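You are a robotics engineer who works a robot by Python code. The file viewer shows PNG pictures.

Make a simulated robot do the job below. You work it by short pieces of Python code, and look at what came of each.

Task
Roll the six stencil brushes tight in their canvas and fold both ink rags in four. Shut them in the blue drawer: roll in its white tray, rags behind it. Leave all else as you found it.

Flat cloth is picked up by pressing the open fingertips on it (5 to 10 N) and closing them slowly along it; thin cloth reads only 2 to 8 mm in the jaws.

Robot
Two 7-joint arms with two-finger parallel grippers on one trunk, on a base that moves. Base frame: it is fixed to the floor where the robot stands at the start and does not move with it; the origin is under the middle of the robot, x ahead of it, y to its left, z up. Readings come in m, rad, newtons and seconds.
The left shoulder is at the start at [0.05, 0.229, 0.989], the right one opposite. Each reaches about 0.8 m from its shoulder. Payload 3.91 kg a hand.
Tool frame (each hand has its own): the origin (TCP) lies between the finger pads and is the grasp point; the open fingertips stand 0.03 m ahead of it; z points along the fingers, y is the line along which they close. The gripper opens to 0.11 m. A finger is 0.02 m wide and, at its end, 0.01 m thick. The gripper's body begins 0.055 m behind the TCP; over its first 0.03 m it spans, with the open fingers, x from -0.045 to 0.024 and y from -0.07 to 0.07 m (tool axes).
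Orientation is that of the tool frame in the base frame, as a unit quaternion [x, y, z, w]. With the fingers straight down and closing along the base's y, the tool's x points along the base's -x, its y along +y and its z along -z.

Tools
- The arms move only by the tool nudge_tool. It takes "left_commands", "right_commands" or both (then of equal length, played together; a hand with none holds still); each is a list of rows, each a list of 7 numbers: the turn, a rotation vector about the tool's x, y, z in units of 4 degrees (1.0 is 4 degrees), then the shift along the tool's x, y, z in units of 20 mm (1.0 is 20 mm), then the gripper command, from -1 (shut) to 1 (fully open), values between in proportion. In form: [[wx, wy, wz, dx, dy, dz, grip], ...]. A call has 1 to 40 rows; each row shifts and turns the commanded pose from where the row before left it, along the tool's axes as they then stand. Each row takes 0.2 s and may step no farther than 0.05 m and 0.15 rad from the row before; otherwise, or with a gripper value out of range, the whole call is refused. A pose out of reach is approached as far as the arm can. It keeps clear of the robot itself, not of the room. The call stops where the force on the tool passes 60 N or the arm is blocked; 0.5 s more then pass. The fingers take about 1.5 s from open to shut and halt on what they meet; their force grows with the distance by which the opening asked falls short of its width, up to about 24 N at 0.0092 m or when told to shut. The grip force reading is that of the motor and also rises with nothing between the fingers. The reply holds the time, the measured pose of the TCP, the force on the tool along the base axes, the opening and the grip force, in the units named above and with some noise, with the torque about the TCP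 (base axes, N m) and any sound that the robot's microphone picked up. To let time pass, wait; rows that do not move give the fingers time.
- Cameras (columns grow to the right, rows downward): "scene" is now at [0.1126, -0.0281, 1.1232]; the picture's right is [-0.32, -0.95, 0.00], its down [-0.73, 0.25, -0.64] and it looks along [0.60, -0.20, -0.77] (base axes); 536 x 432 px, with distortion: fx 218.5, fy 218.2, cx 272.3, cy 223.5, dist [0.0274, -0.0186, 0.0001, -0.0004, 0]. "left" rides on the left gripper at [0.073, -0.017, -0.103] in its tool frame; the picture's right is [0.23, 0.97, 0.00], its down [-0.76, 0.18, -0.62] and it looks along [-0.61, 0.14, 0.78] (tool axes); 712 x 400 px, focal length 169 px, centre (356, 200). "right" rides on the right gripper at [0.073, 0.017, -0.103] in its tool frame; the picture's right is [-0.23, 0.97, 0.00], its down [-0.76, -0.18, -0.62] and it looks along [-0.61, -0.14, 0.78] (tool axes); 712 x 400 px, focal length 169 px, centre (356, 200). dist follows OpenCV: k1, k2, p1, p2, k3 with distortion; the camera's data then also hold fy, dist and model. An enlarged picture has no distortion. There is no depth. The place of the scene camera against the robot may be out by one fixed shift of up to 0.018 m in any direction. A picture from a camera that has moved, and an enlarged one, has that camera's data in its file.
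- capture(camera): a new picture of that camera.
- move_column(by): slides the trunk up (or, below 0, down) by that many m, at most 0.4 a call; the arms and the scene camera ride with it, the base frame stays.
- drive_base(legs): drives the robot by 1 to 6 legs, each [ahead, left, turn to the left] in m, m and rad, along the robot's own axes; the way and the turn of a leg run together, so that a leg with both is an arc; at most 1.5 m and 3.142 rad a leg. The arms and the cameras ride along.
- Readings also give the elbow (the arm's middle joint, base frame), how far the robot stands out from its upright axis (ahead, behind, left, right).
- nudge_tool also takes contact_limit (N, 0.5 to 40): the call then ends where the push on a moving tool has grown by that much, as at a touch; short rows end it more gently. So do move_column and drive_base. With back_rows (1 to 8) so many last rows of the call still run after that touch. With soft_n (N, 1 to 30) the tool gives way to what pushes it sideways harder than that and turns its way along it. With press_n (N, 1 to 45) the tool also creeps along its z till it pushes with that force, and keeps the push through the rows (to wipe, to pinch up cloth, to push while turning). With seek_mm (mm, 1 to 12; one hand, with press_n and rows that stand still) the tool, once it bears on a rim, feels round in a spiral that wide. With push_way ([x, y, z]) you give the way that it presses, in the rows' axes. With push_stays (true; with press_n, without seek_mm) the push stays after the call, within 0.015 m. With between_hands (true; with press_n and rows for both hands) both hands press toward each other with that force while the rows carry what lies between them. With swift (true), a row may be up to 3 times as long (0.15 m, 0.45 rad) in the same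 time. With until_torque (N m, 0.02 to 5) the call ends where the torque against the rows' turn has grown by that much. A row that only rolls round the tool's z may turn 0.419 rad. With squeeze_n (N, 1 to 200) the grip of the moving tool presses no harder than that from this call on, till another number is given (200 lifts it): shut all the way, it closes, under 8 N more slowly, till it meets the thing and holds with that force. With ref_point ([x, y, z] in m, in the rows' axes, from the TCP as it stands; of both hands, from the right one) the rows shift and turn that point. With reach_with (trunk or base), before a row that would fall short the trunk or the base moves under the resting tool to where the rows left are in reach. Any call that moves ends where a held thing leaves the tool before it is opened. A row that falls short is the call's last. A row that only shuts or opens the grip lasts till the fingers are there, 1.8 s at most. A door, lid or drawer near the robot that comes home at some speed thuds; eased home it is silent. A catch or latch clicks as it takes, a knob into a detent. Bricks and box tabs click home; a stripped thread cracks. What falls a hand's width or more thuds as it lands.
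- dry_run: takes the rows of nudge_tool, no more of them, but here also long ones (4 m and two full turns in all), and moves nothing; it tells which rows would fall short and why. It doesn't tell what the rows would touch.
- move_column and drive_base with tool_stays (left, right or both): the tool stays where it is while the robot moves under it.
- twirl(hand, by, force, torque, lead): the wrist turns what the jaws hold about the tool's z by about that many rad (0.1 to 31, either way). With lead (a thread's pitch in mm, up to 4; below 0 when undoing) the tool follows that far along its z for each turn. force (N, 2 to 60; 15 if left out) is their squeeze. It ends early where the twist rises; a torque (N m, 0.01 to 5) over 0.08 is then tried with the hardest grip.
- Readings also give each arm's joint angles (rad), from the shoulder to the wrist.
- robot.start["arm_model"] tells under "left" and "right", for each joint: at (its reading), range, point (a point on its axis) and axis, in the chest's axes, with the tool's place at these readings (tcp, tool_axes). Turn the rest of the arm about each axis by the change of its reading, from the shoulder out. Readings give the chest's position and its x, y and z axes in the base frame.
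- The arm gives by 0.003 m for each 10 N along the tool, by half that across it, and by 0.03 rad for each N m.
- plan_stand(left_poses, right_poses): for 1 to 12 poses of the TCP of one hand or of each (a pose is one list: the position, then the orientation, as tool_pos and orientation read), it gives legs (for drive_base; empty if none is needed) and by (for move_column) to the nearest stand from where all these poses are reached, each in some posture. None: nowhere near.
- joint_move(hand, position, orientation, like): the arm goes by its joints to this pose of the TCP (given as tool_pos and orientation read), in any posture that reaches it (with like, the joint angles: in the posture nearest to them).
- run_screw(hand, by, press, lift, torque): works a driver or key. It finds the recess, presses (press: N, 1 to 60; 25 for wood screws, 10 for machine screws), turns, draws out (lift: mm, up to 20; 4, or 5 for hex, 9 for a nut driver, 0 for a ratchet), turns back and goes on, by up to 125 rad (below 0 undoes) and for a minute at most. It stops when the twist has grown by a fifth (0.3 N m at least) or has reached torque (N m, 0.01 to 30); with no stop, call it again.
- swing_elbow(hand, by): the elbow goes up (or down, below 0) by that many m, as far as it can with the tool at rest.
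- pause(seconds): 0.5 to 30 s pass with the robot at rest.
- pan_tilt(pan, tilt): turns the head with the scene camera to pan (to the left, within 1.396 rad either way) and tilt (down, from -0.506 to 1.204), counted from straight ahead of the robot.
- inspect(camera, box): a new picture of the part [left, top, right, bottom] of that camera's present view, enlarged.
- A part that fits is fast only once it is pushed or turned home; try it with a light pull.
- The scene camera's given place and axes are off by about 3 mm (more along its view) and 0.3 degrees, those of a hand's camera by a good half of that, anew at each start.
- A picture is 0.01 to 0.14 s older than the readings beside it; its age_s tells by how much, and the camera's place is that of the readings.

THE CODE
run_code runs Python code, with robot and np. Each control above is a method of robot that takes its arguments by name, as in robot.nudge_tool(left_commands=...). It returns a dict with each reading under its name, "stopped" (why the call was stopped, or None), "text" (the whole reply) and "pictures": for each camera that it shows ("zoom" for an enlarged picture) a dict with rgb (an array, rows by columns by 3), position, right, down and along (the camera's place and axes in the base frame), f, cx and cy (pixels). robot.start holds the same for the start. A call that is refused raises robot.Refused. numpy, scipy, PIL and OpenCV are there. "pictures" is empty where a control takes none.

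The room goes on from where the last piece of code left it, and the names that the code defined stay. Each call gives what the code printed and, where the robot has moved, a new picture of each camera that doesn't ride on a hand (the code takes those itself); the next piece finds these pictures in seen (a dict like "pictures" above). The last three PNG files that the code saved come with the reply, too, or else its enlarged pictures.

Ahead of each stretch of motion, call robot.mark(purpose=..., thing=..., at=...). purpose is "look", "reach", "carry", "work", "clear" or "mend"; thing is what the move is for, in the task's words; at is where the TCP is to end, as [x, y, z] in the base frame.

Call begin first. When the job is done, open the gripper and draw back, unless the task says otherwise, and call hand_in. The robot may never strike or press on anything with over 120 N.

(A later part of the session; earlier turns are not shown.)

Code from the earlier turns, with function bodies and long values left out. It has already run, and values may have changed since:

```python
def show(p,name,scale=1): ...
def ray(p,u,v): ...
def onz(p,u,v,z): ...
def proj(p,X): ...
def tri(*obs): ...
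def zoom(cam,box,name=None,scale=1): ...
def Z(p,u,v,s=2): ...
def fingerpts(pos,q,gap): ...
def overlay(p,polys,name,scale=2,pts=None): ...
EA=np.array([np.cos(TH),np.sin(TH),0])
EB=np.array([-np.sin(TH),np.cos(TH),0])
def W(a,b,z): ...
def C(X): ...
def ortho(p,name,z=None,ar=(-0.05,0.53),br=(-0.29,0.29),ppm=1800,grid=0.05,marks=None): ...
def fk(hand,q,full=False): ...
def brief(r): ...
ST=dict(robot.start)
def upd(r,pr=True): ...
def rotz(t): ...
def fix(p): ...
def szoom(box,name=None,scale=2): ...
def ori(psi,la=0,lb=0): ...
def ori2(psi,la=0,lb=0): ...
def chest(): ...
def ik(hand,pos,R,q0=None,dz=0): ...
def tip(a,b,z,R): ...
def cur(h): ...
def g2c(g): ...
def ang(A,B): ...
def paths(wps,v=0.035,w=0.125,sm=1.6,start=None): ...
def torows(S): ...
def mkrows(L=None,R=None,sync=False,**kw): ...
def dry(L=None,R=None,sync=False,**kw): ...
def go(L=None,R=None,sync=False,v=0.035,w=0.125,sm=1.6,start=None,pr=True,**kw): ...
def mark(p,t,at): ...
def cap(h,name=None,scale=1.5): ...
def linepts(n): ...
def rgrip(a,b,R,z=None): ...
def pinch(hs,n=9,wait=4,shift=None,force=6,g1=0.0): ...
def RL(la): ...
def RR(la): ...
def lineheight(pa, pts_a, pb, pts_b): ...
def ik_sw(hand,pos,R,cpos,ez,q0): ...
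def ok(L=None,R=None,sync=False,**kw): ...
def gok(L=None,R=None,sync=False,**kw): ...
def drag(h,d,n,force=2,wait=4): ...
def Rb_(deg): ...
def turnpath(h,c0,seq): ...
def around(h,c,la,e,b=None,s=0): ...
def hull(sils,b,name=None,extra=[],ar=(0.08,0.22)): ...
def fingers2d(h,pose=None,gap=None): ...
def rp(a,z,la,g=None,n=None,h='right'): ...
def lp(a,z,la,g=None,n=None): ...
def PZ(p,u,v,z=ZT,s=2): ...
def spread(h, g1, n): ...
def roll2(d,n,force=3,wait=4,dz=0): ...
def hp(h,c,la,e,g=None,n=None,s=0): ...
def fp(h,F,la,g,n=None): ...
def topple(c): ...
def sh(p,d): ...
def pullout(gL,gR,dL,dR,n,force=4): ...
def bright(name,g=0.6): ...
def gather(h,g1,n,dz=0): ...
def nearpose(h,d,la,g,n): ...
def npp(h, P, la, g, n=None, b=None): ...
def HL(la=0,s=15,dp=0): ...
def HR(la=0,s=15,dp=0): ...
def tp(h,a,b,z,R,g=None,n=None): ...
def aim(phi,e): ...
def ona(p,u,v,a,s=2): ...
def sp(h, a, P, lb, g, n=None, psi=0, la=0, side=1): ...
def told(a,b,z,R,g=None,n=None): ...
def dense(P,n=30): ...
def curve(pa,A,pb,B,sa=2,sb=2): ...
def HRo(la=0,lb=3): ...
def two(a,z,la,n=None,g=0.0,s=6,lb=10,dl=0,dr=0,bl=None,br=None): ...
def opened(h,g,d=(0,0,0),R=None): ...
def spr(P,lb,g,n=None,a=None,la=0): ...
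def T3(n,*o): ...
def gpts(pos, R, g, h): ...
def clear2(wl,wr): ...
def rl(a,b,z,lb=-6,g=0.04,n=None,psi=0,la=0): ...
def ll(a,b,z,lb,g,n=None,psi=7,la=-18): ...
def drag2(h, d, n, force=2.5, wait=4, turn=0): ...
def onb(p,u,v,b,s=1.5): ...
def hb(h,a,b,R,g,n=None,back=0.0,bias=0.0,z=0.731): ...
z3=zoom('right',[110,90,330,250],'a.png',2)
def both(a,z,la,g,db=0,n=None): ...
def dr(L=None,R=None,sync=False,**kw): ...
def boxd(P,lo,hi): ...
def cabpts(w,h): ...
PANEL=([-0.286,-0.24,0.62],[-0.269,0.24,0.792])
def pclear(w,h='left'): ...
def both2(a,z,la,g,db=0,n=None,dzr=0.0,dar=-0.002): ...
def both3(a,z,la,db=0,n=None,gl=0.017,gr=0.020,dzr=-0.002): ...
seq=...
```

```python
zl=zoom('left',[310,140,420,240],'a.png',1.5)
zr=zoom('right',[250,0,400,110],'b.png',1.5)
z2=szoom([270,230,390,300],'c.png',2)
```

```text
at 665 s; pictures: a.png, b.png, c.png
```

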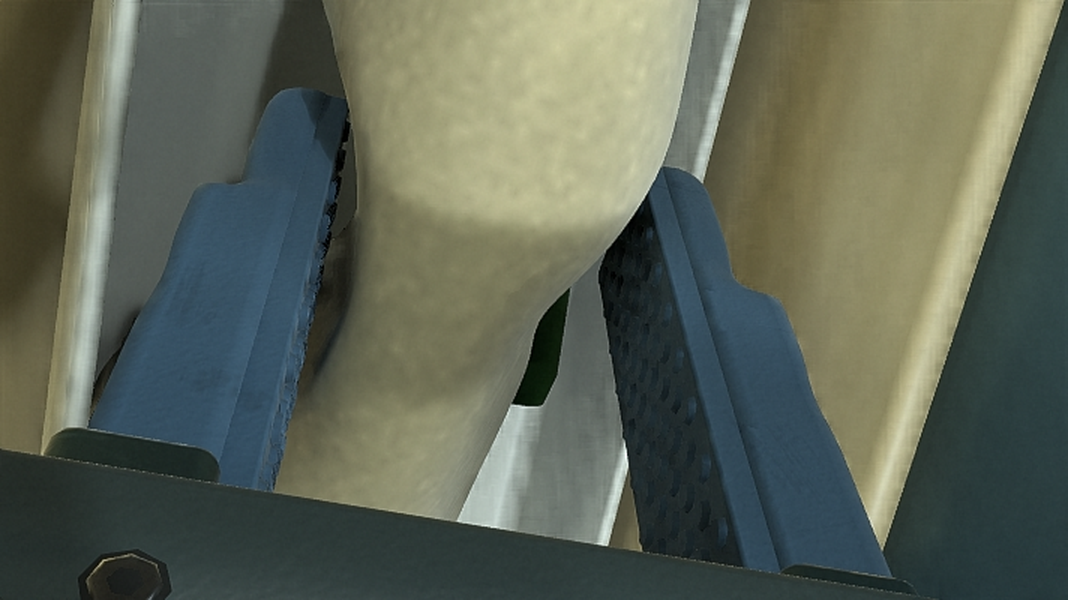

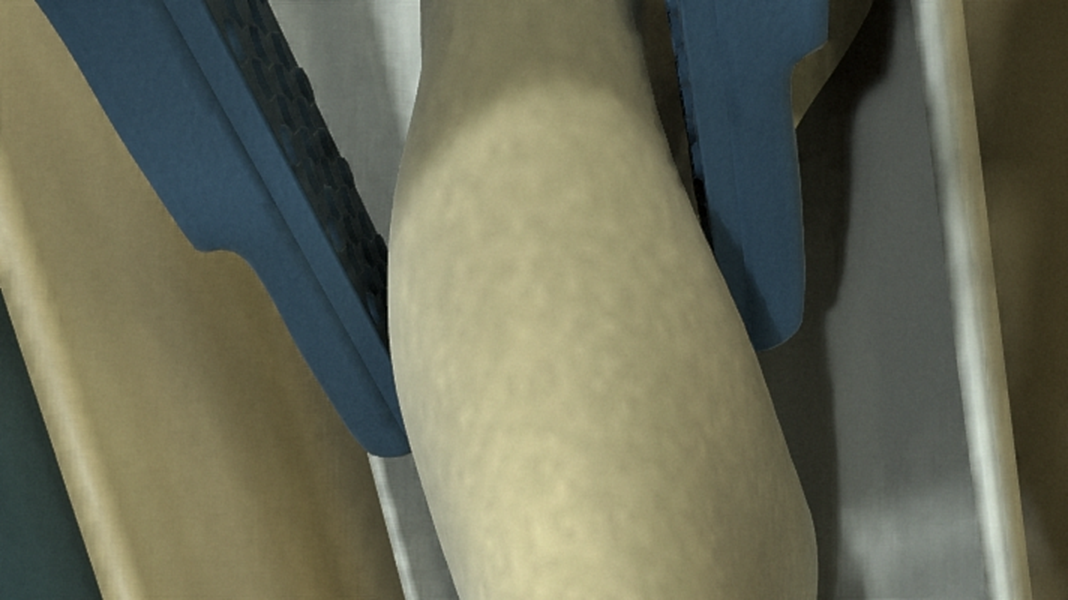

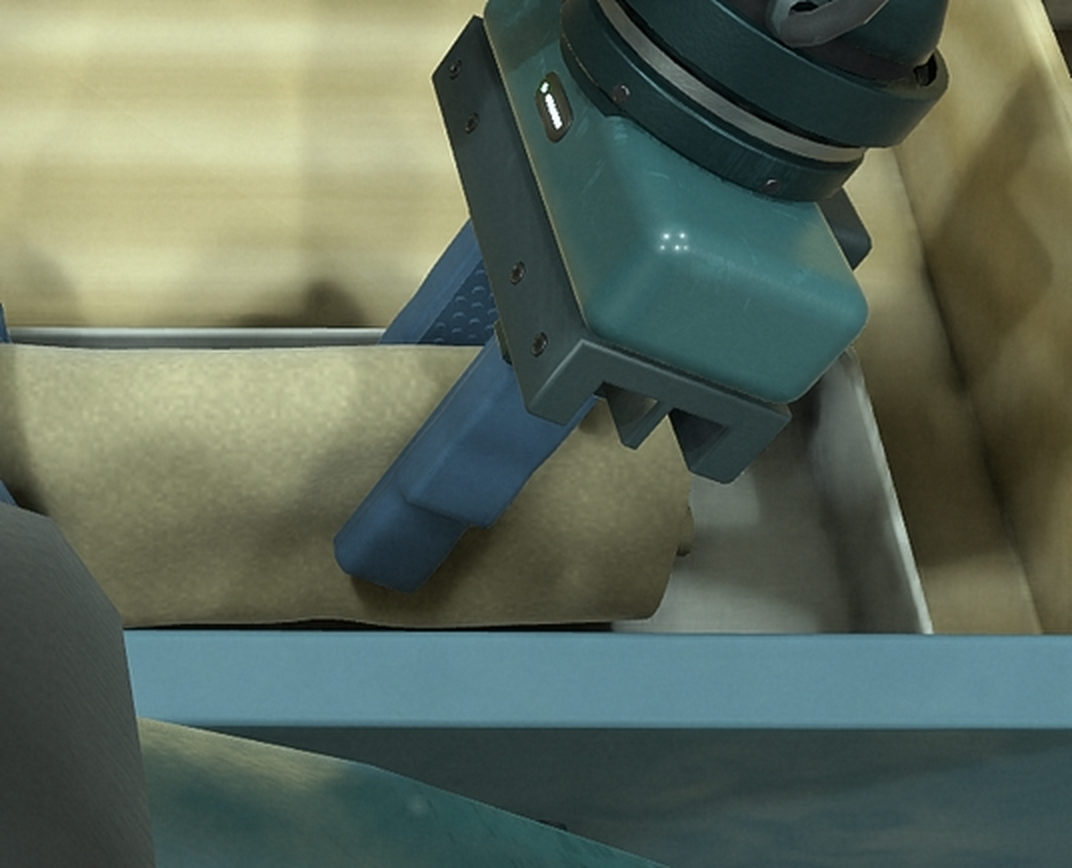

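```python
print([PZ(zl,u,v,0.701,1.5) for u,v in [(527,404),(562,292)]])
p,Rm=cur('left')
mark('clear','brush roll',p-0.06*Rm[:,2])
L=[(p-0.008*Rm[:,2]+0.003*EA,Rm,0.050,2),(p-0.03*Rm[:,2]+0.004*EA,Rm,0.058,2),told(-0.195,0.085,0.775,ori2(-80,12,25),0.058,3)]
r=gok(L,sm=1.0)
pl_=cap('left','a.png',1.5);pr_=cap('right','b.png',1.5);z2=szoom([205,225,325,295],'c.png',2)
```

```text
[array([-0.2391,  0.0785,  0.701 ]), array([-0.2412,  0.0569,  0.701 ])]
rows 8 t=666.9 stop None
  l tip [-0.195   0.0856  0.7745] err [ 0.   0.6 -0.5] 0.2deg F [ 0.  -0.3  0.5] gap 0.0588 gf 0.0 q [ 1.01  0.69 -1.11  2.13 -1.59  1.48 -0.03]
   ["left joints allow a turn about the tool's z of: [2.967, -2.967]"]
at 667 s; pictures: scene, a.png, b.png, c.png
```

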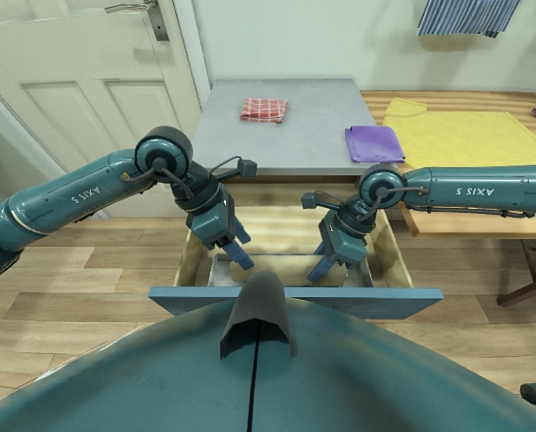

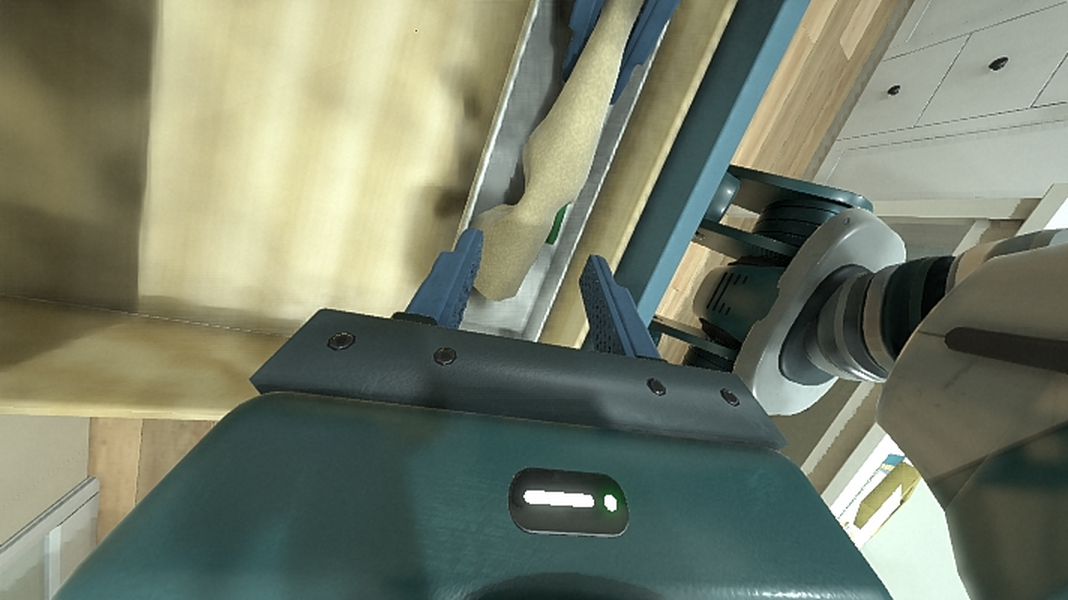

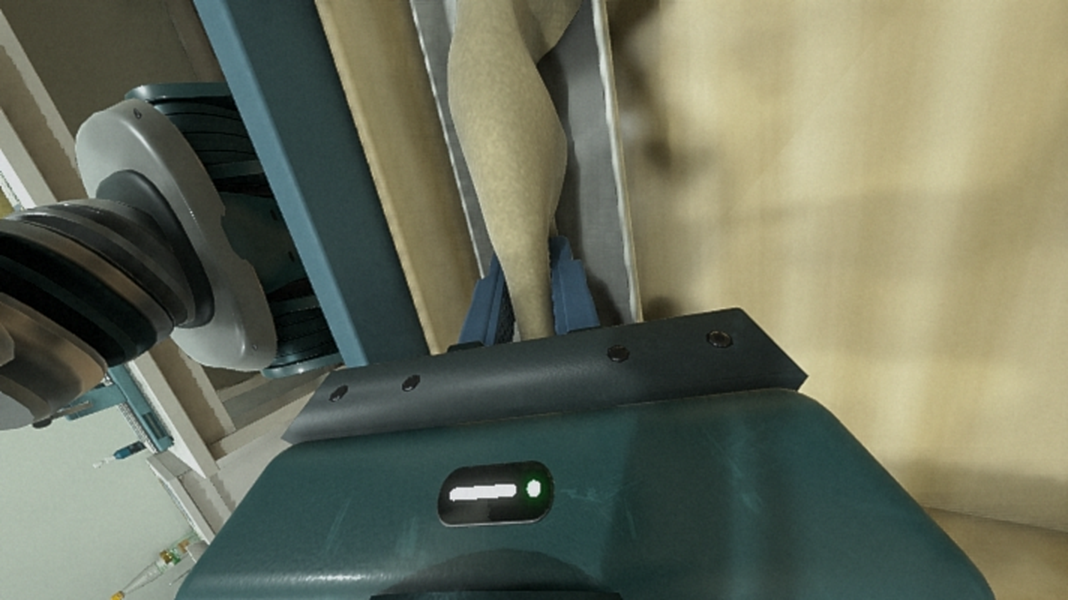

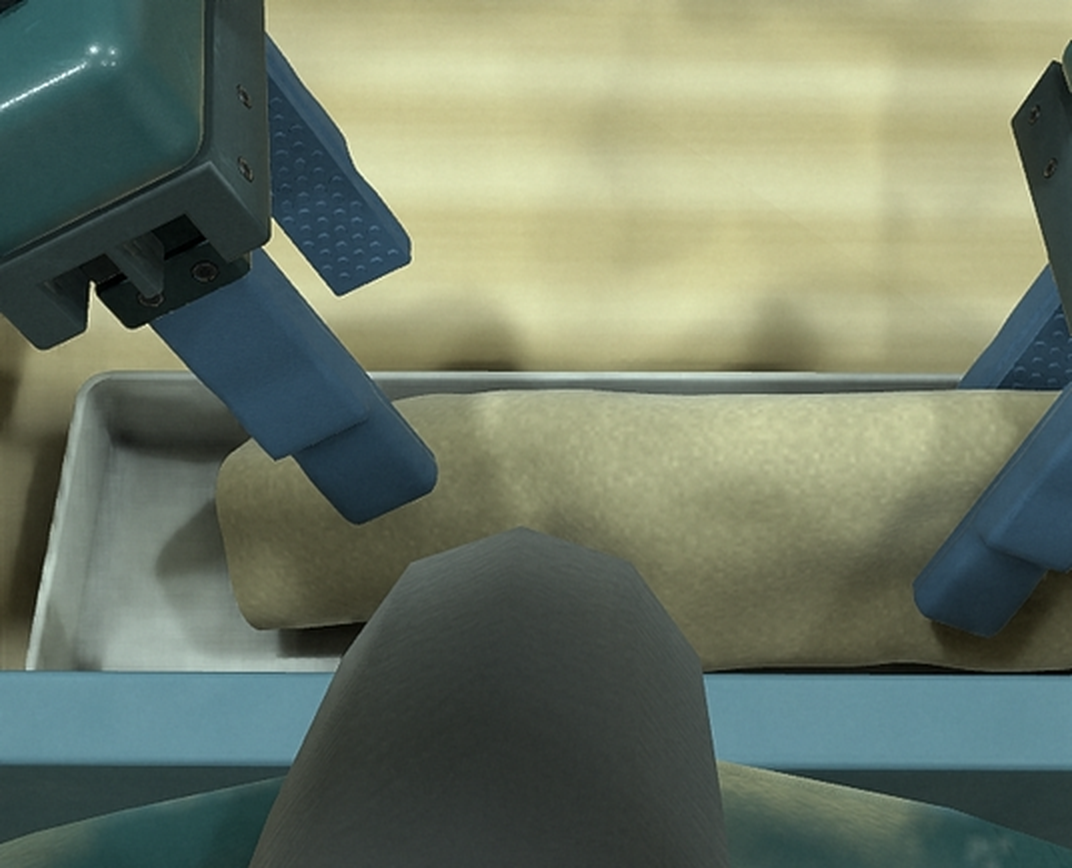

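```python
zl2=zoom('left',[300,90,420,210],'a.png',2)
ortho(pl_,'b.png',z=0.70,ar=(-0.28,-0.14),br=(-0.12,0.19),ppm=3600,grid=0.02)
print(C(pl_['position']))
```

```text
[-0.1356  0.0803  0.9145]
at 667 s; pictures: a.png, b.png
```

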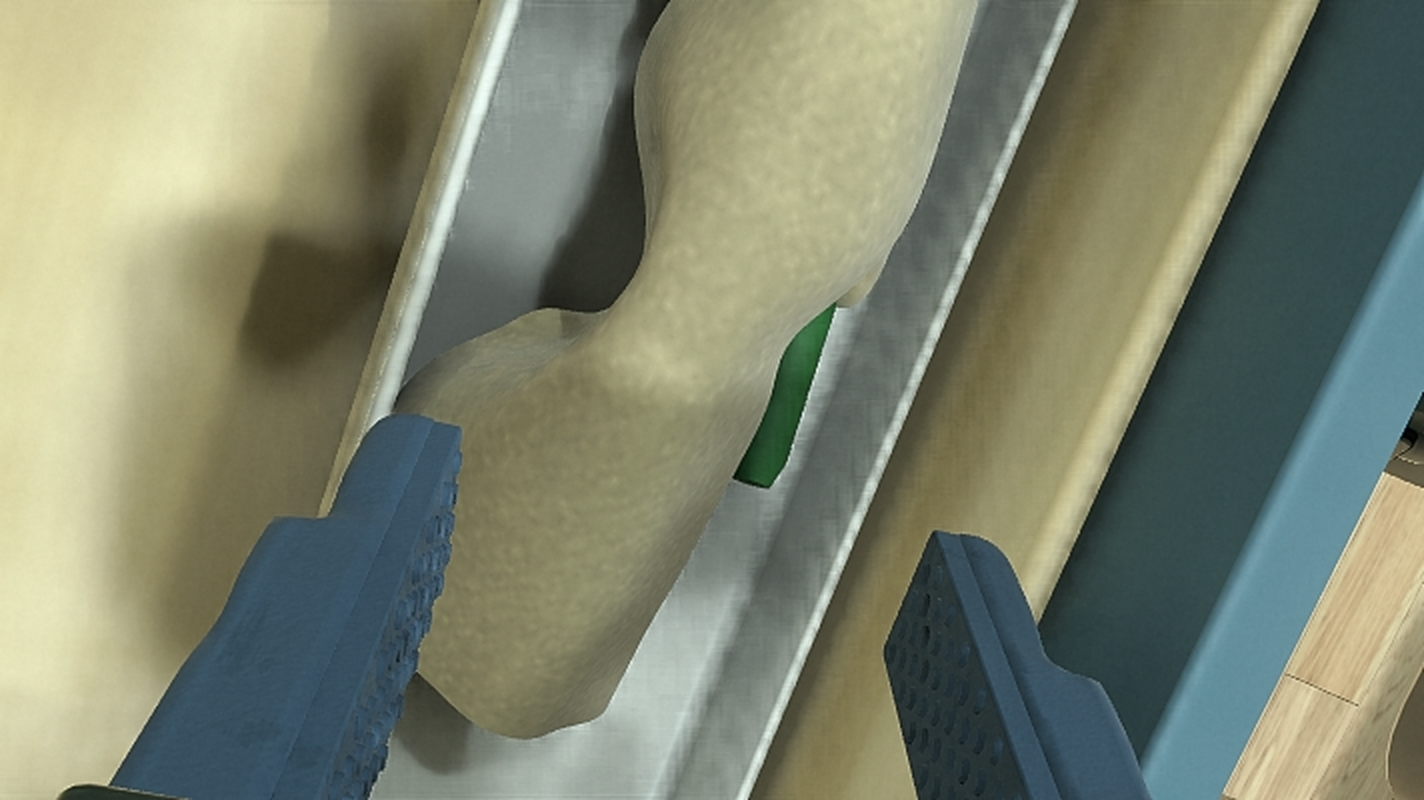

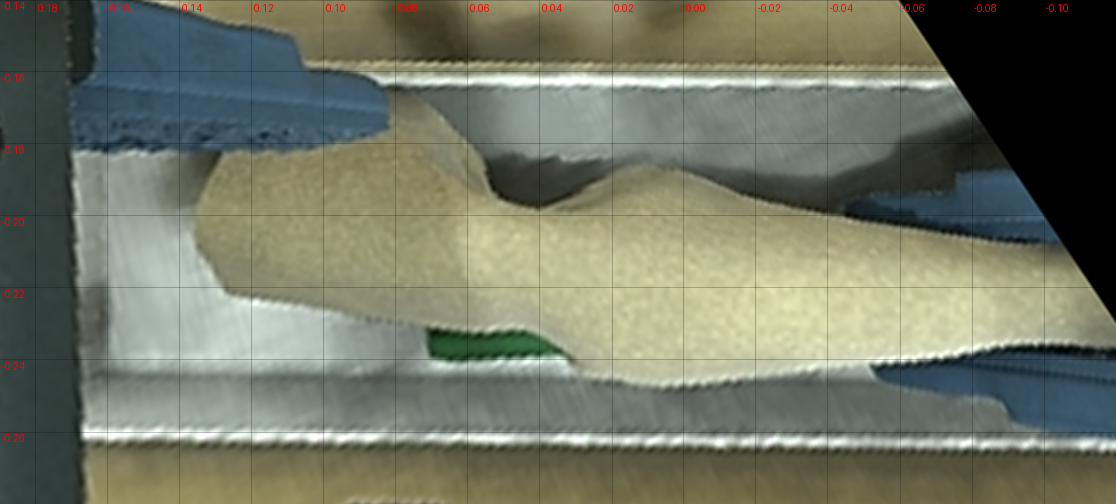

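```python
T3('green end',Z(zl,541,405,1.5),Z(zl2,768,487,2))
print([PZ(zl2,u,v,0.701) for u,v in [(768,487),(735,480),(835,305)]])
print('floor edge',PZ(zl2,660,780,0.694),PZ(zl2,840,370,0.694),'rim',PZ(zl2,745,795,0.716),PZ(zl2,1070,5,0.716),PZ(zl2,512,5,0.716))
WALL=([-0.269,-0.21,0.69],[-0.252,0.21,0.772])
wr=cur('right')+(0.02,)
RP=ori2(180,3,3)
for b in(0.095,0.06,0.035):
    w=told(-0.232,b,0.697,RP,0.0);G=cabpts(w,'left')
    print(b,pclear(w),round(boxd(np.vstack(G),*WALL),3),clear2(w,wr))
L=[told(-0.195,0.095,0.785,ori2(-110,8,18),0.03),told(-0.20,0.10,0.78,ori2(-150,5,9),0.0),told(-0.21,0.10,0.765,RP,0.0)]
L2=[told(-0.232,0.097,0.73,RP,0.0),told(-0.232,0.095,0.697,RP,0.0),told(-0.232,0.035,0.697,RP,0.0)]
print(dr(L+L2))
rows,S=mkrows(L+L2,None,False);print([min(clear2(s,wr)) for s in S['left']]);print([pclear(s)[1] for s in S['left']])
```

```text
green end [-0.229   0.0719  0.7218] [0.0, 0.0]
[array([-0.2391,  0.071 ,  0.701 ]), array([-0.2316,  0.0722,  0.701 ]), array([-0.2385,  0.0334,  0.701 ])]
floor edge [-0.2436  0.1389  0.694 ] [-0.2484  0.043   0.694 ] rim [-0.2526  0.1316  0.716 ] [-0.2539 -0.0284  0.716 ] [-0.161   0.0191  0.716 ]
0.095 [0.027, 0.017] 0.007 (0.042, 0.042, 0.11)
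0.06 [0.027, 0.017] 0.007 (0.02, 0.02, 0.075)
0.035 [0.027, 0.017] 0.007 (0.003, 0.003, 0.05)
(21, 'OK')
[0.07, 0.069, 0.069, 0.067, 0.063, 0.06, 0.059, 0.061, 0.065, 0.058, 0.052, 0.047, 0.042, 0.041, 0.041, 0.039, 0.037, 0.037, 0.041, 0.026, 0.013, 0.003]
[0.071, 0.07, 0.07, 0.07, 0.07, 0.071, 0.072, 0.073, 0.074, 0.074, 0.073, 0.072, 0.071, 0.069, 0.068, 0.067, 0.063, 0.041, 0.018, 0.017, 0.017, 0.017]
at 667 s; pictures: scene
```

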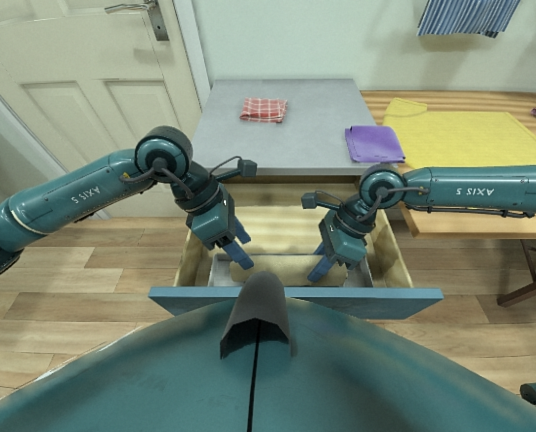

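```python
RP=ori2(180,3,7)
print(clear2(told(-0.230,0.035,0.70,RP,0.0),wr))
mark('mend','green brush',told(-0.231,0.095,0.70,RP)[0])
L=[told(-0.195,0.092,0.778,ori2(-110,9,19),0.035),told(-0.196,0.096,0.775,ori2(-150,6,12),0.01),told(-0.198,0.098,0.768,RP,0.0)]
r=gok(L)
pl2=cap('left','a.png',1.5);zl3=zoom('left',[290,120,430,240],'b.png',2)
```

```text
(0.013, 0.013, 0.051)
rows 17 t=670.6 stop None
  l tip [-0.1975  0.0981  0.7678] err [ 0.3 -0.  -0.1] 0.4deg F [ 0.5 -0.7  0.3] gap 0.0000 gf 6.3 q [ 1.21  0.56 -1.31  2.18 -1.74  1.68 -1.58]
   ["left joints allow a turn about the tool's z of: [1.396, -4.538]"]
at 671 s; pictures: scene, a.png, b.png
```

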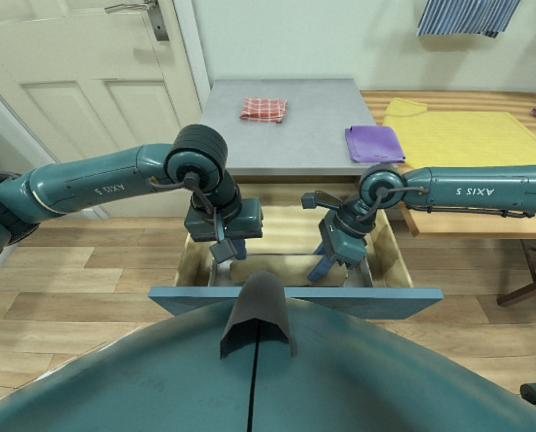

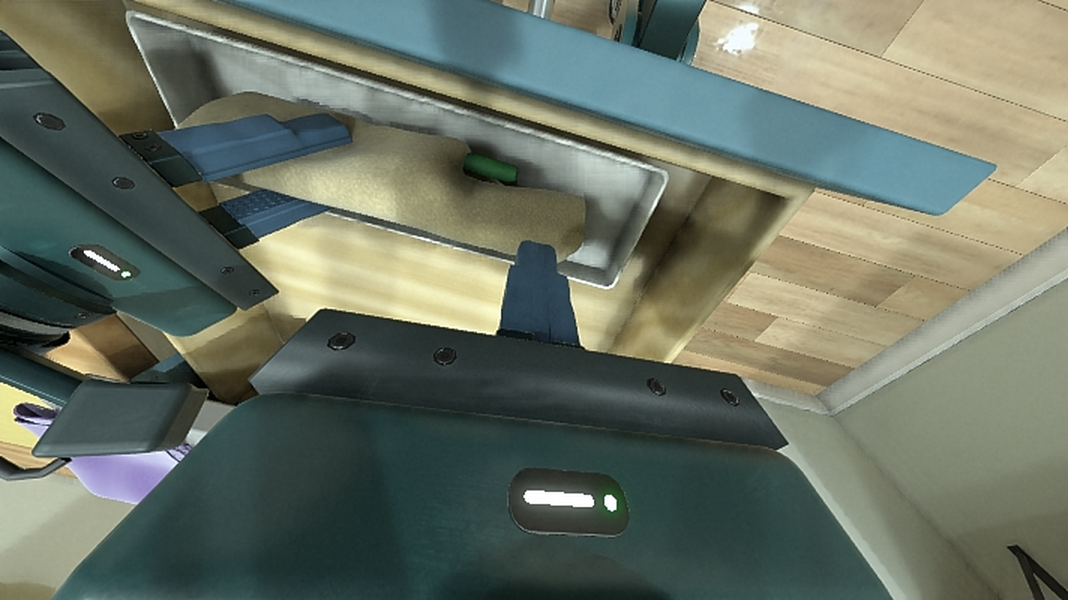

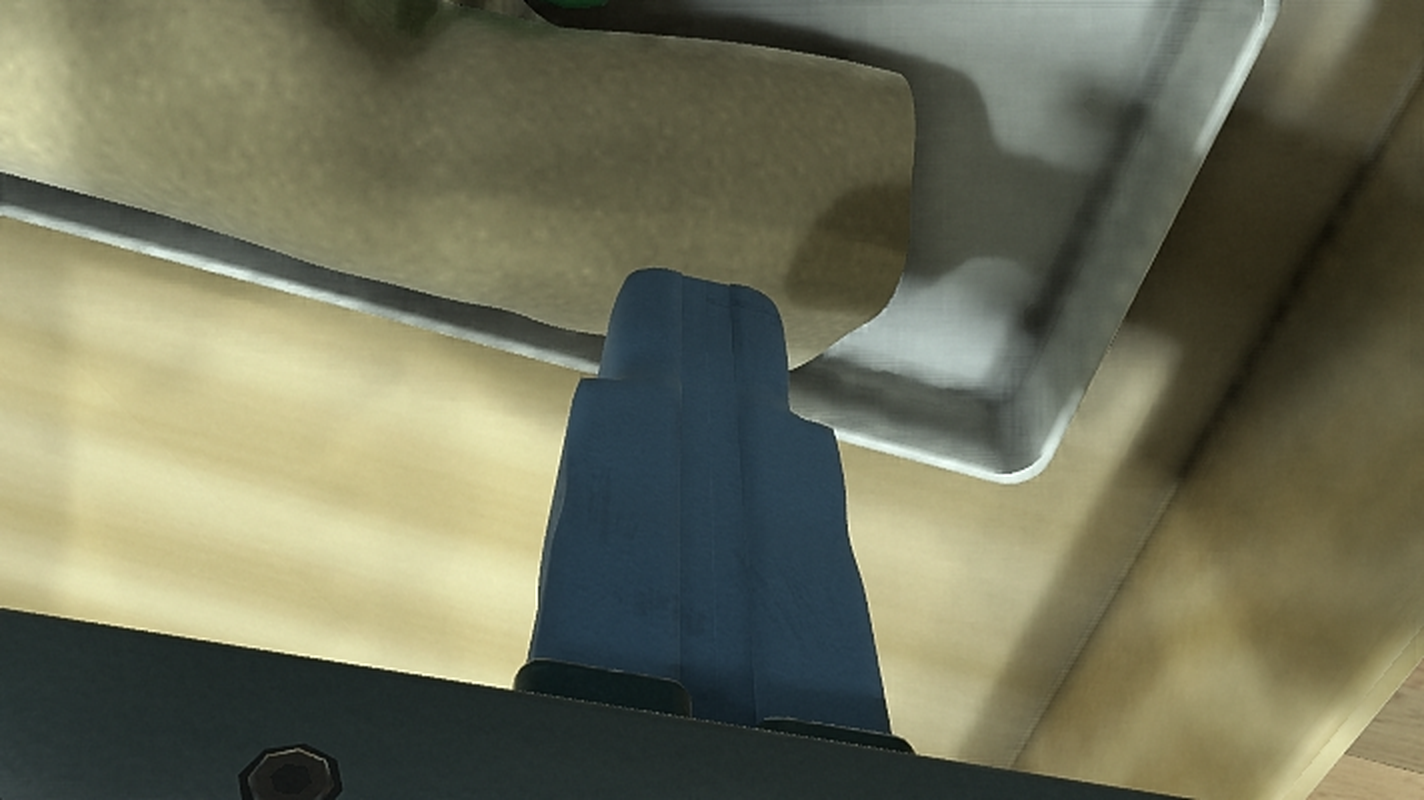

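```python
zl3=zoom('left',[285,75,385,145],'b.png',2)
ortho(pl2,'a.png',z=0.705,ar=(-0.28,-0.14),br=(-0.15,0.19),ppm=3300,grid=0.02)
```

```text
at 671 s; pictures: b.png, a.png
```

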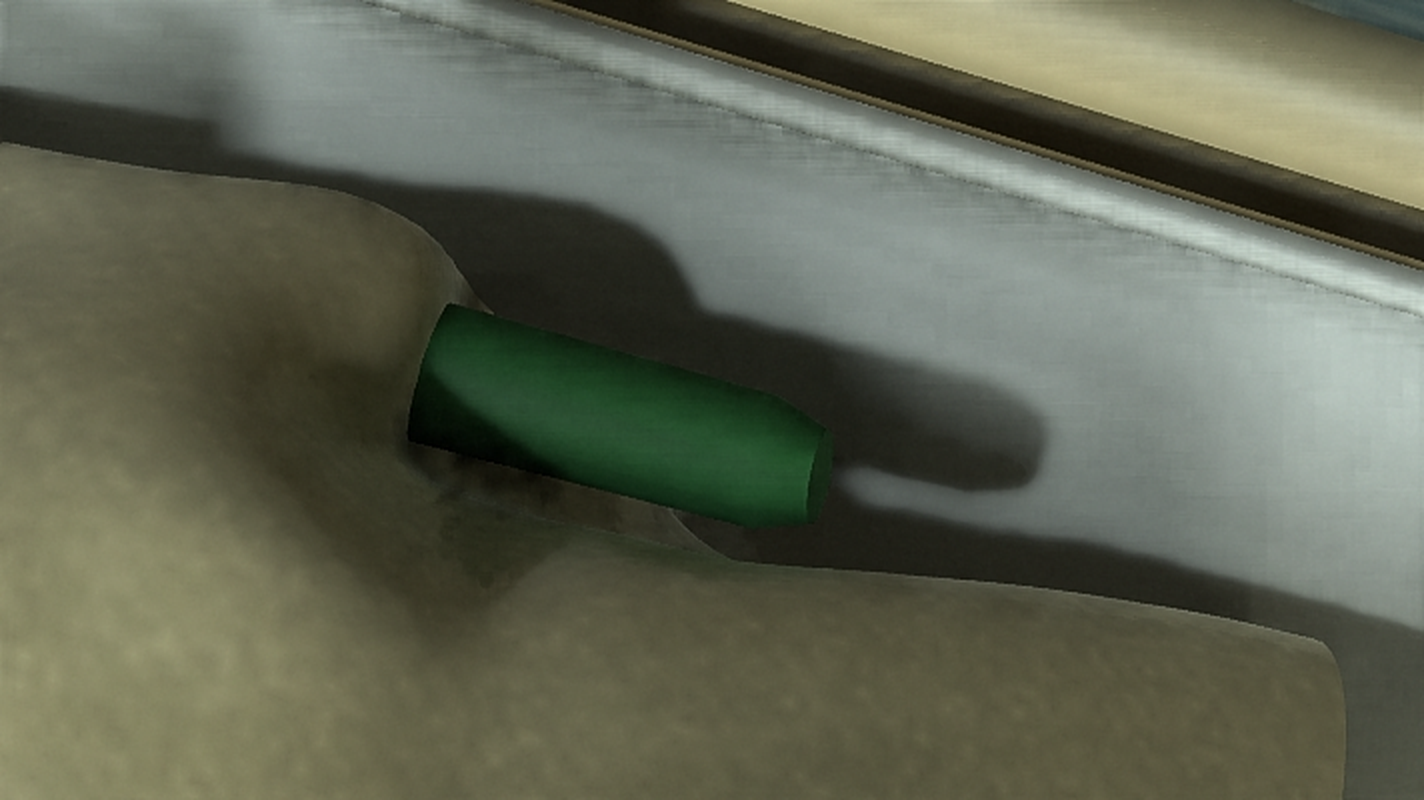

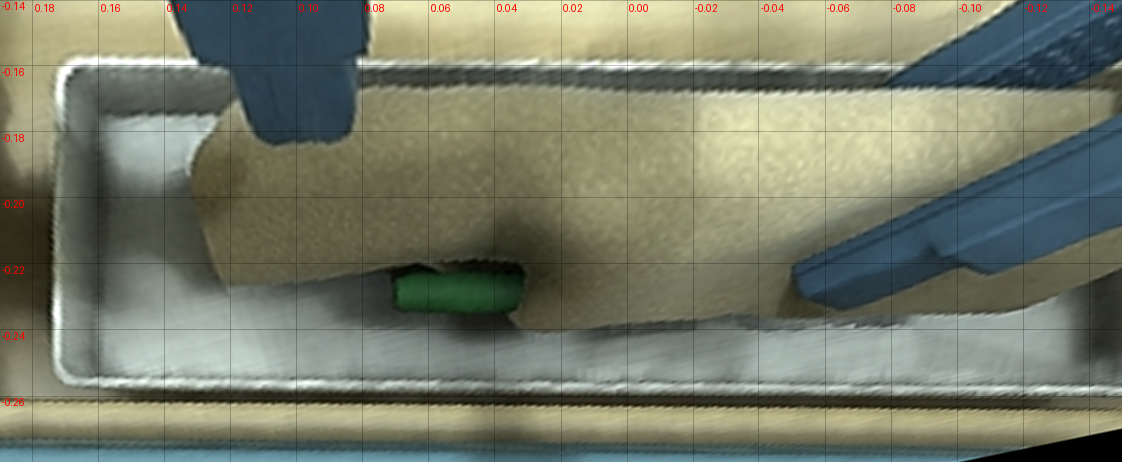

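```python
T3('end',Z(zl2,752,483,2),Z(zl3,820,475,2))
T3('cross',Z(zl2,812,300,2),Z(zl3,428,372,2))
T3('tray corner rim BL',Z(z3,768,108,2),Z(pl2,613,288,1.5))
T3('tray corner rim FL',Z(z3,639,248,2),Z(pl2,668,172,1.5))
```

```text
end [-0.2299  0.072   0.7127] [0.0, 0.0]
cross [-0.229   0.0358  0.711 ] [0.0009, 0.0009]
tray corner rim BL [-0.1639  0.1713  0.7148] [0.002, 0.002]
tray corner rim FL [-0.2547  0.1718  0.7125] [0.0033, 0.0033]
at 671 s; pictures: none, as the robot has not moved
```

```python
for la,lb in[(12,7),(12,10),(10,10),(12,12)]:
    w=told(-0.234,0.038,0.704,ori2(180,la,lb),0.0);print(la,lb,clear2(w,wr),pclear(w))
RP=ori2(180,12,10)
L=[told(-0.222,0.096,0.755,ori2(180,7,8),0.0,2),told(-0.236,0.093,0.728,ori2(180,10,10),0.0,2),told(-0.235,0.090,0.7055,RP,0.0,3)]
r=gok(L,sm=1.0)
pl2=cap('left','a.png',1.5);zl3=zoom('left',[270,90,430,200],'b.png',2)
```

```text
12 7 (0.004, 0.004, 0.054) [0.025, 0.027]
12 10 (0.004, 0.004, 0.054) [0.025, 0.026]
10 10 (0.002, 0.002, 0.054) [0.025, 0.024]
12 12 (0.007, 0.007, 0.055) [0.025, 0.026]
rows 8 t=672.6 stop None
  l tip [-0.2352  0.0897  0.7053] err [-0.3 -0.2 -0.2] 0.3deg F [ 0.5 -0.4  0.4] gap 0.0000 gf 5.5 q [ 1.04  0.59 -1.38  2.14 -1.78  1.55 -1.63]
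   ["left joints allow a turn about the tool's z of: [1.396, -4.712]"]
at 673 s; pictures: scene, a.png, b.png
```

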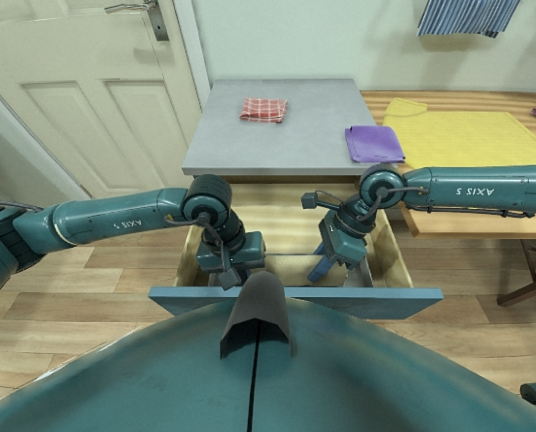

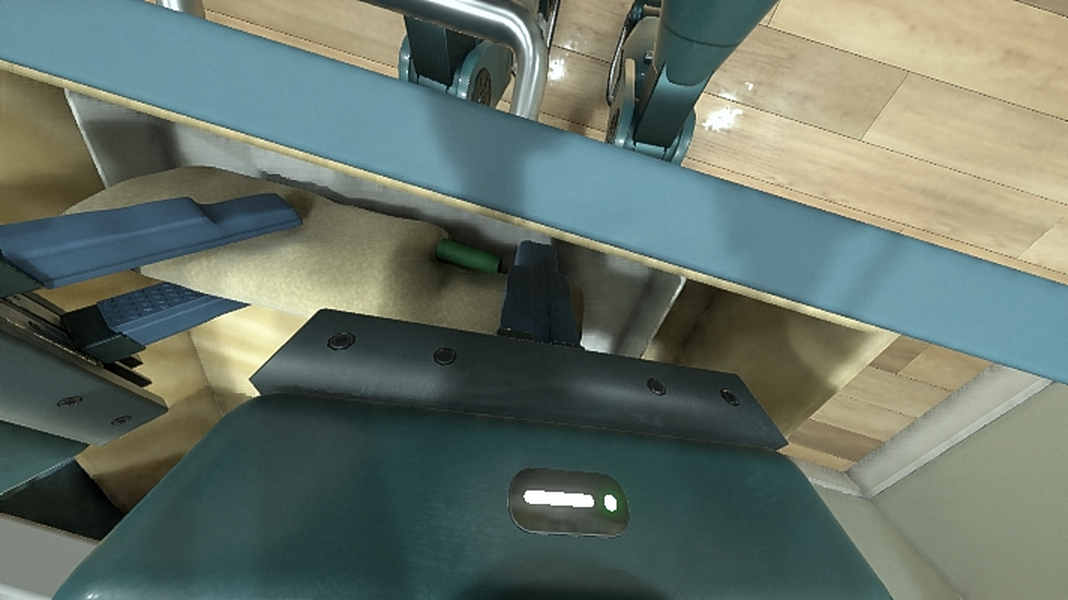

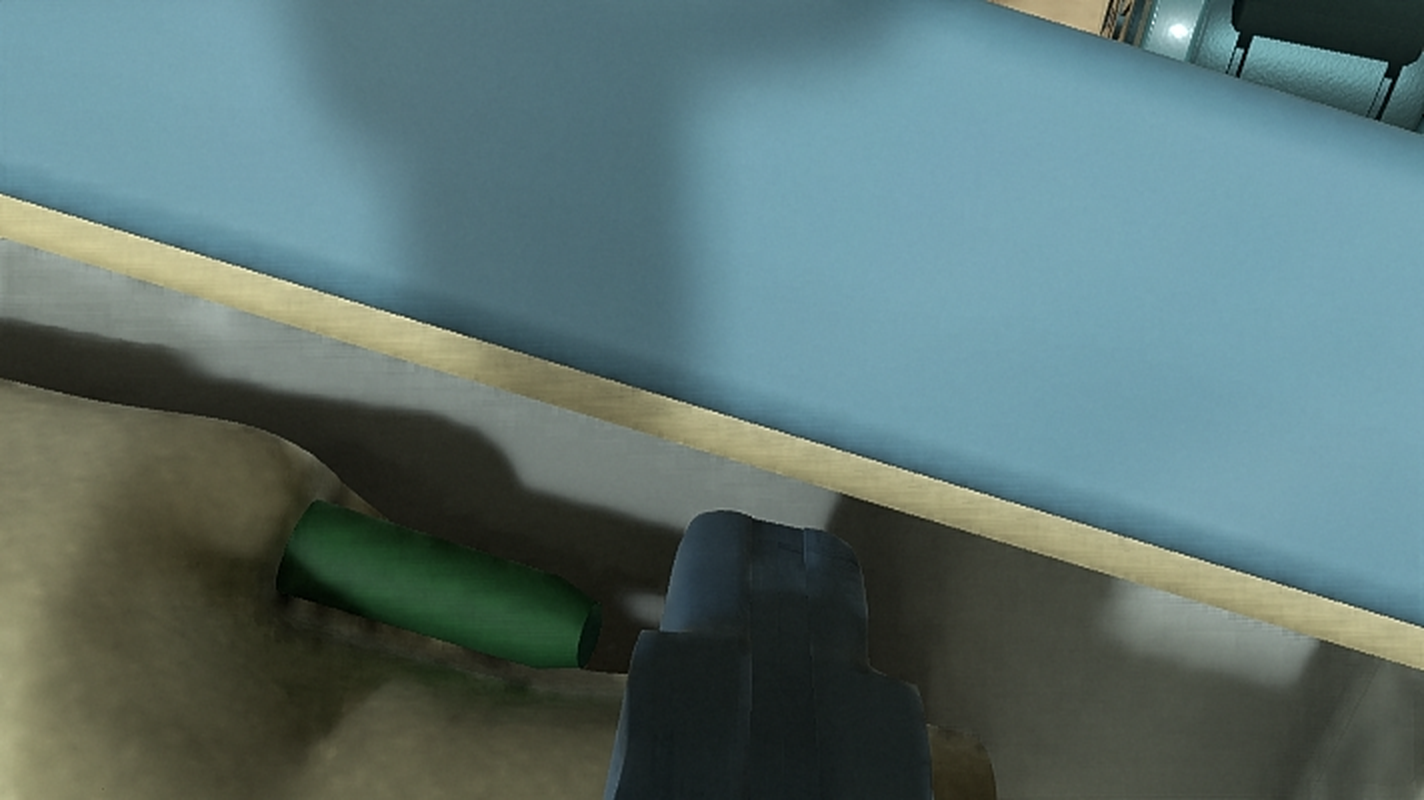

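```python
mark('mend','green brush',told(-0.233,0.04,0.7045,RP)[0])
r=go([told(-0.2335,0.083,0.7045,RP,0.0,2),told(-0.233,0.064,0.7045,RP,0.0,5)],sm=0.7,contact_limit=7)
print(ST['right_wrist_force'],ST['right_finger_gap'],ST['right_gripper_force'])
pl2=cap('left','a.png',1.5);zl3=zoom('left',[270,110,430,220],'b.png',2)
```

```text
rows 8 t=674.7 stop None
  l tip [-0.2336  0.0647  0.7046] err [-0.4  0.7  0.1] 0.5deg F [0.1 2.7 0.4] gap 0.0000 gf 5.7 q [ 1.05  0.49 -1.39  2.08 -1.78  1.56 -1.6 ]
   ["left joints allow a turn about the tool's z of: [1.396, -4.712]"]
[-1.9, -2.8, 0.3] 0.0206 2.1
at 675 s; pictures: scene, a.png, b.png
```

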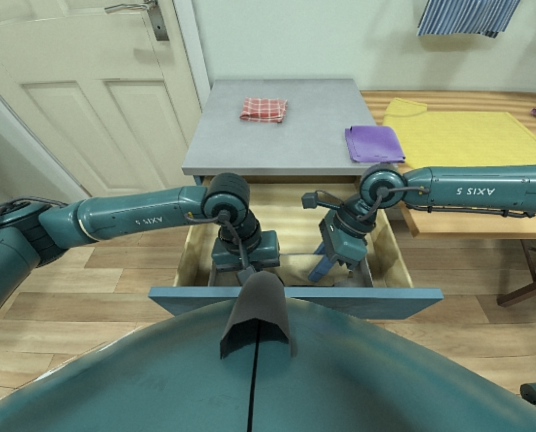

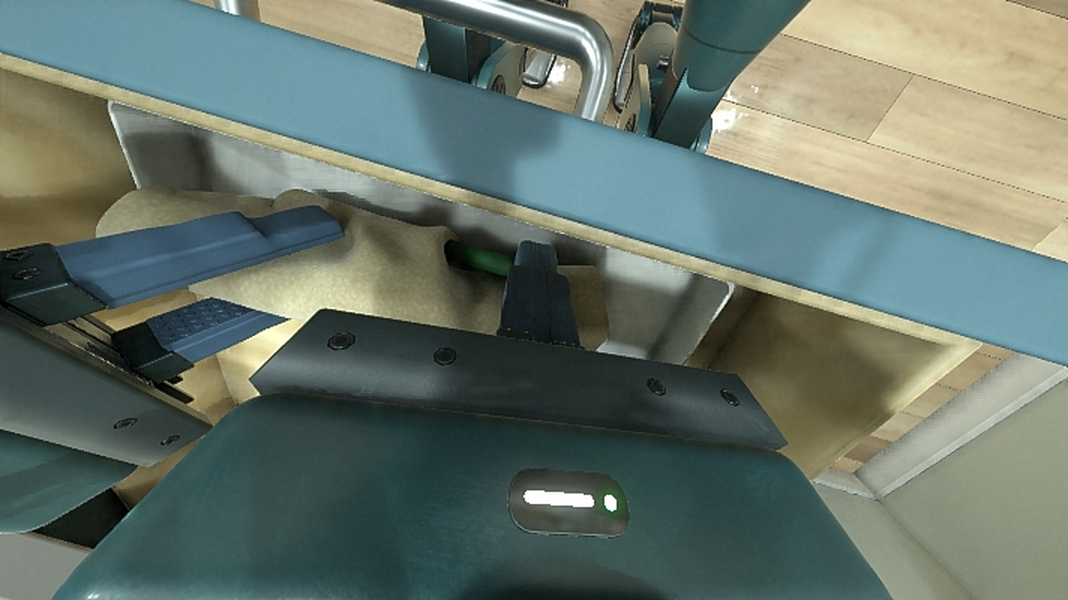

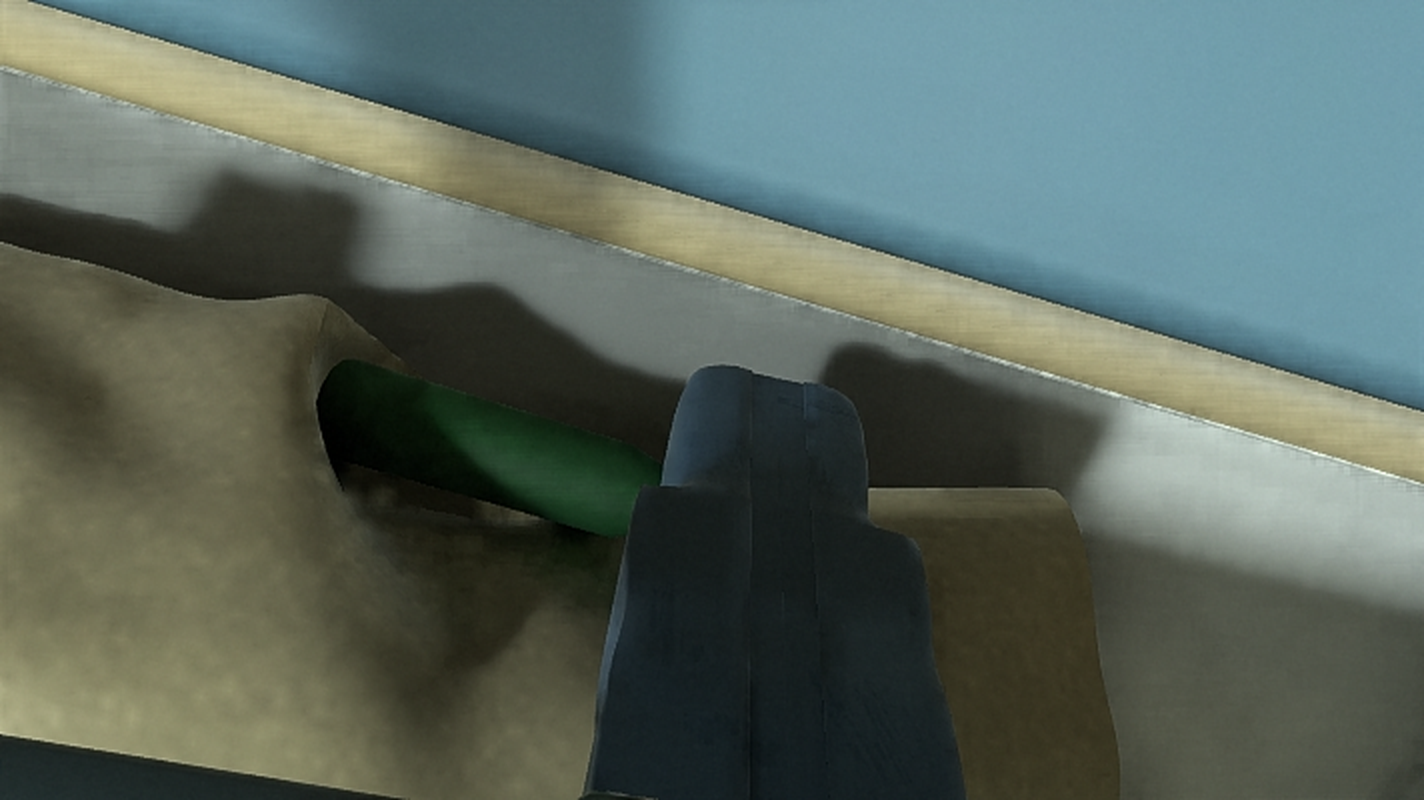

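```python
SIDE=([-0.269,0.205,0.69],[0.1,0.218,0.772])
def envc(w,h):
    G=np.vstack(cabpts(w,h)[1:]);return [round(boxd(G,*B),3) for B in (PANEL,WALL,SIDE)]
for bh,lbh,lah in [(0.112,35,20),(0.112,40,20),(0.112,40,25),(0.105,42,25),(0.112,30,25)]:
    wl=told(-0.205,bh,0.706,ori2(-90,lah,lbh),0.008)
    print(bh,lbh,lah,envc(wl,'left'),[ (lbp,lap,clear2(wl,told(-0.233,bh-0.030,0.705,ori2(180,lap,lbp),0.0))[::2]) for lbp,lap in[(-15,12),(-22,12),(-22,5),(-28,8)]])
for lbp,lap in[(-15,12),(-22,12),(-22,5),(-28,8)]:
    w=told(-0.233,0.08,0.705,ori2(180,lap,lbp),0.0);print(lbp,lap,envc(w,'right'),ik('right',w[0],w[1]))
```

```text
0.112 35 20 [0.017, 0.01, 0.0] [(-15, 12, (0.007, 0.01)), (-22, 12, (0.014, 0.011)), (-22, 5, (0.026, 0.011)), (-28, 8, (0.032, 0.011))]
0.112 40 20 [0.015, 0.005, 0.0] [(-15, 12, (0.011, 0.011)), (-22, 12, (0.026, 0.012)), (-22, 5, (0.034, 0.012)), (-28, 8, (0.041, 0.012))]
0.112 40 25 [0.022, 0.01, 0.0] [(-15, 12, (0.021, 0.011)), (-22, 12, (0.032, 0.012)), (-22, 5, (0.033, 0.012)), (-28, 8, (0.045, 0.013))]
0.105 42 25 [0.02, 0.007, 0.0] [(-15, 12, (0.023, 0.012)), (-22, 12, (0.036, 0.013)), (-22, 5, (0.036, 0.012)), (-28, 8, (0.048, 0.014))]
0.112 30 25 [0.027, 0.022, 0.0] [(-15, 12, (0.007, 0.01)), (-22, 12, (0.019, 0.011)), (-22, 5, (0.019, 0.011)), (-28, 8, (0.03, 0.012))]
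-15 12 [0.026, 0.009, 0.084] (array([ 1.4675,  0.3242, -1.817 ,  1.9885, -1.5885,  1.075 , -1.4788]), np.float64(1.6058681486807853e-07), np.float64(6.0681035389030924e-06))
-22 12 [0.023, 0.006, 0.097] (array([ 1.4369,  0.4111, -1.8207,  2.0414, -1.6353,  0.96  , -1.5019]), np.float64(1.5896723830472665e-07), np.float64(6.436188747311802e-06))
-22 5 [0.017, 0.0, 0.099] (array([ 1.5022,  0.3891, -1.8912,  2.1214, -1.8096,  0.9191, -1.3489]), np.float64(1.1361980589294515e-07), np.float64(4.665823628631363e-06))
-28 8 [0.018, 0.001, 0.109] (array([ 1.4464,  0.4725, -1.8729,  2.1224, -1.7802,  0.8271, -1.4407]), np.float64(1.4061368152681405e-07), np.float64(5.986405058859052e-06))
at 675 s; pictures: none, as the robot has not moved
```

```python
pr0,Rr0=cur('right')
RH=ori2(-90,24,28)
print(envc(told(-0.205,0.097,0.708,RH,0.008),'left'))
mark('mend','brush roll',told(-0.205,0.097,0.71,RH)[0])
p,Rm=cur('left')
L=[(p,Rm,0.0,4),told(-0.236,0.068,0.712,RP,0.0,1),told(-0.233,0.072,0.745,RP,0.0,2),told(-0.215,0.085,0.775,ori2(-155,13,14),0.02),told(-0.195,0.10,0.775,ori2(-120,19,22),0.045),told(-0.185,0.108,0.762,RH,0.05)]
Rw=[(pr0-0.018*EB,Rr0,0.020,4)]
rows,S=mkrows(L,Rw,False,sm=1.0);print([min(clear2(a,b)) for a,b in zip(S['left'],S['right'])]);print([min(envc(a,'left')) for a in S['left']])
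r=gok(L,Rw,sm=1.0)
pl2=cap('left','a.png',1.5);pr_=cap('right','b.png',1.5);z2=szoom([205,225,385,300],'c.png',2)
```

```text
[0.026, 0.024, 0.012]
[0.027, 0.029, 0.034, 0.038, 0.042, 0.046, 0.046, 0.042, 0.043, 0.048, 0.051, 0.053, 0.058, 0.065, 0.073, 0.082, 0.084, 0.088, 0.092, 0.096, 0.101, 0.108, 0.111]
[0.013, 0.013, 0.013, 0.013, 0.013, 0.014, 0.023, 0.031, 0.041, 0.047, 0.054, 0.062, 0.067, 0.068, 0.07, 0.068, 0.064, 0.06, 0.056, 0.05, 0.042, 0.036, 0.033]
rows 22 t=676.7 stop stopped in row 5 (right hand): the held thing left the tool; the commanded pose is now the measured one
  l tip [-0.2334  0.0642  0.7051] err [-52.8 -52.6 -52.3] 95.9deg F [ 0.7 -0.6  0.2] gap 0.0000 gf 5.6 q [ 1.05  0.49 -1.38  2.08 -1.78  1.56 -1.6 ]
  r tip [-0.2151 -0.0549  0.7133] err [-0.4  2.6 -0.5] 0.2deg F [-1.1 -0.3 -0.5] gap 0.0199 gf 1.2 q [ 1.4   0.88 -1.78  2.09 -1.33  1.05 -0.44]
   ["left joints allow a turn about the tool's z of: [1.396, -4.712]", "right joints allow a turn about the tool's z of: [3.84, -2.618]", 'stopped in row 5 (right hand): the held thing left the tool; the commanded pose is now the measured one']
at 677 s; pictures: scene, a.png, b.png, c.png
```

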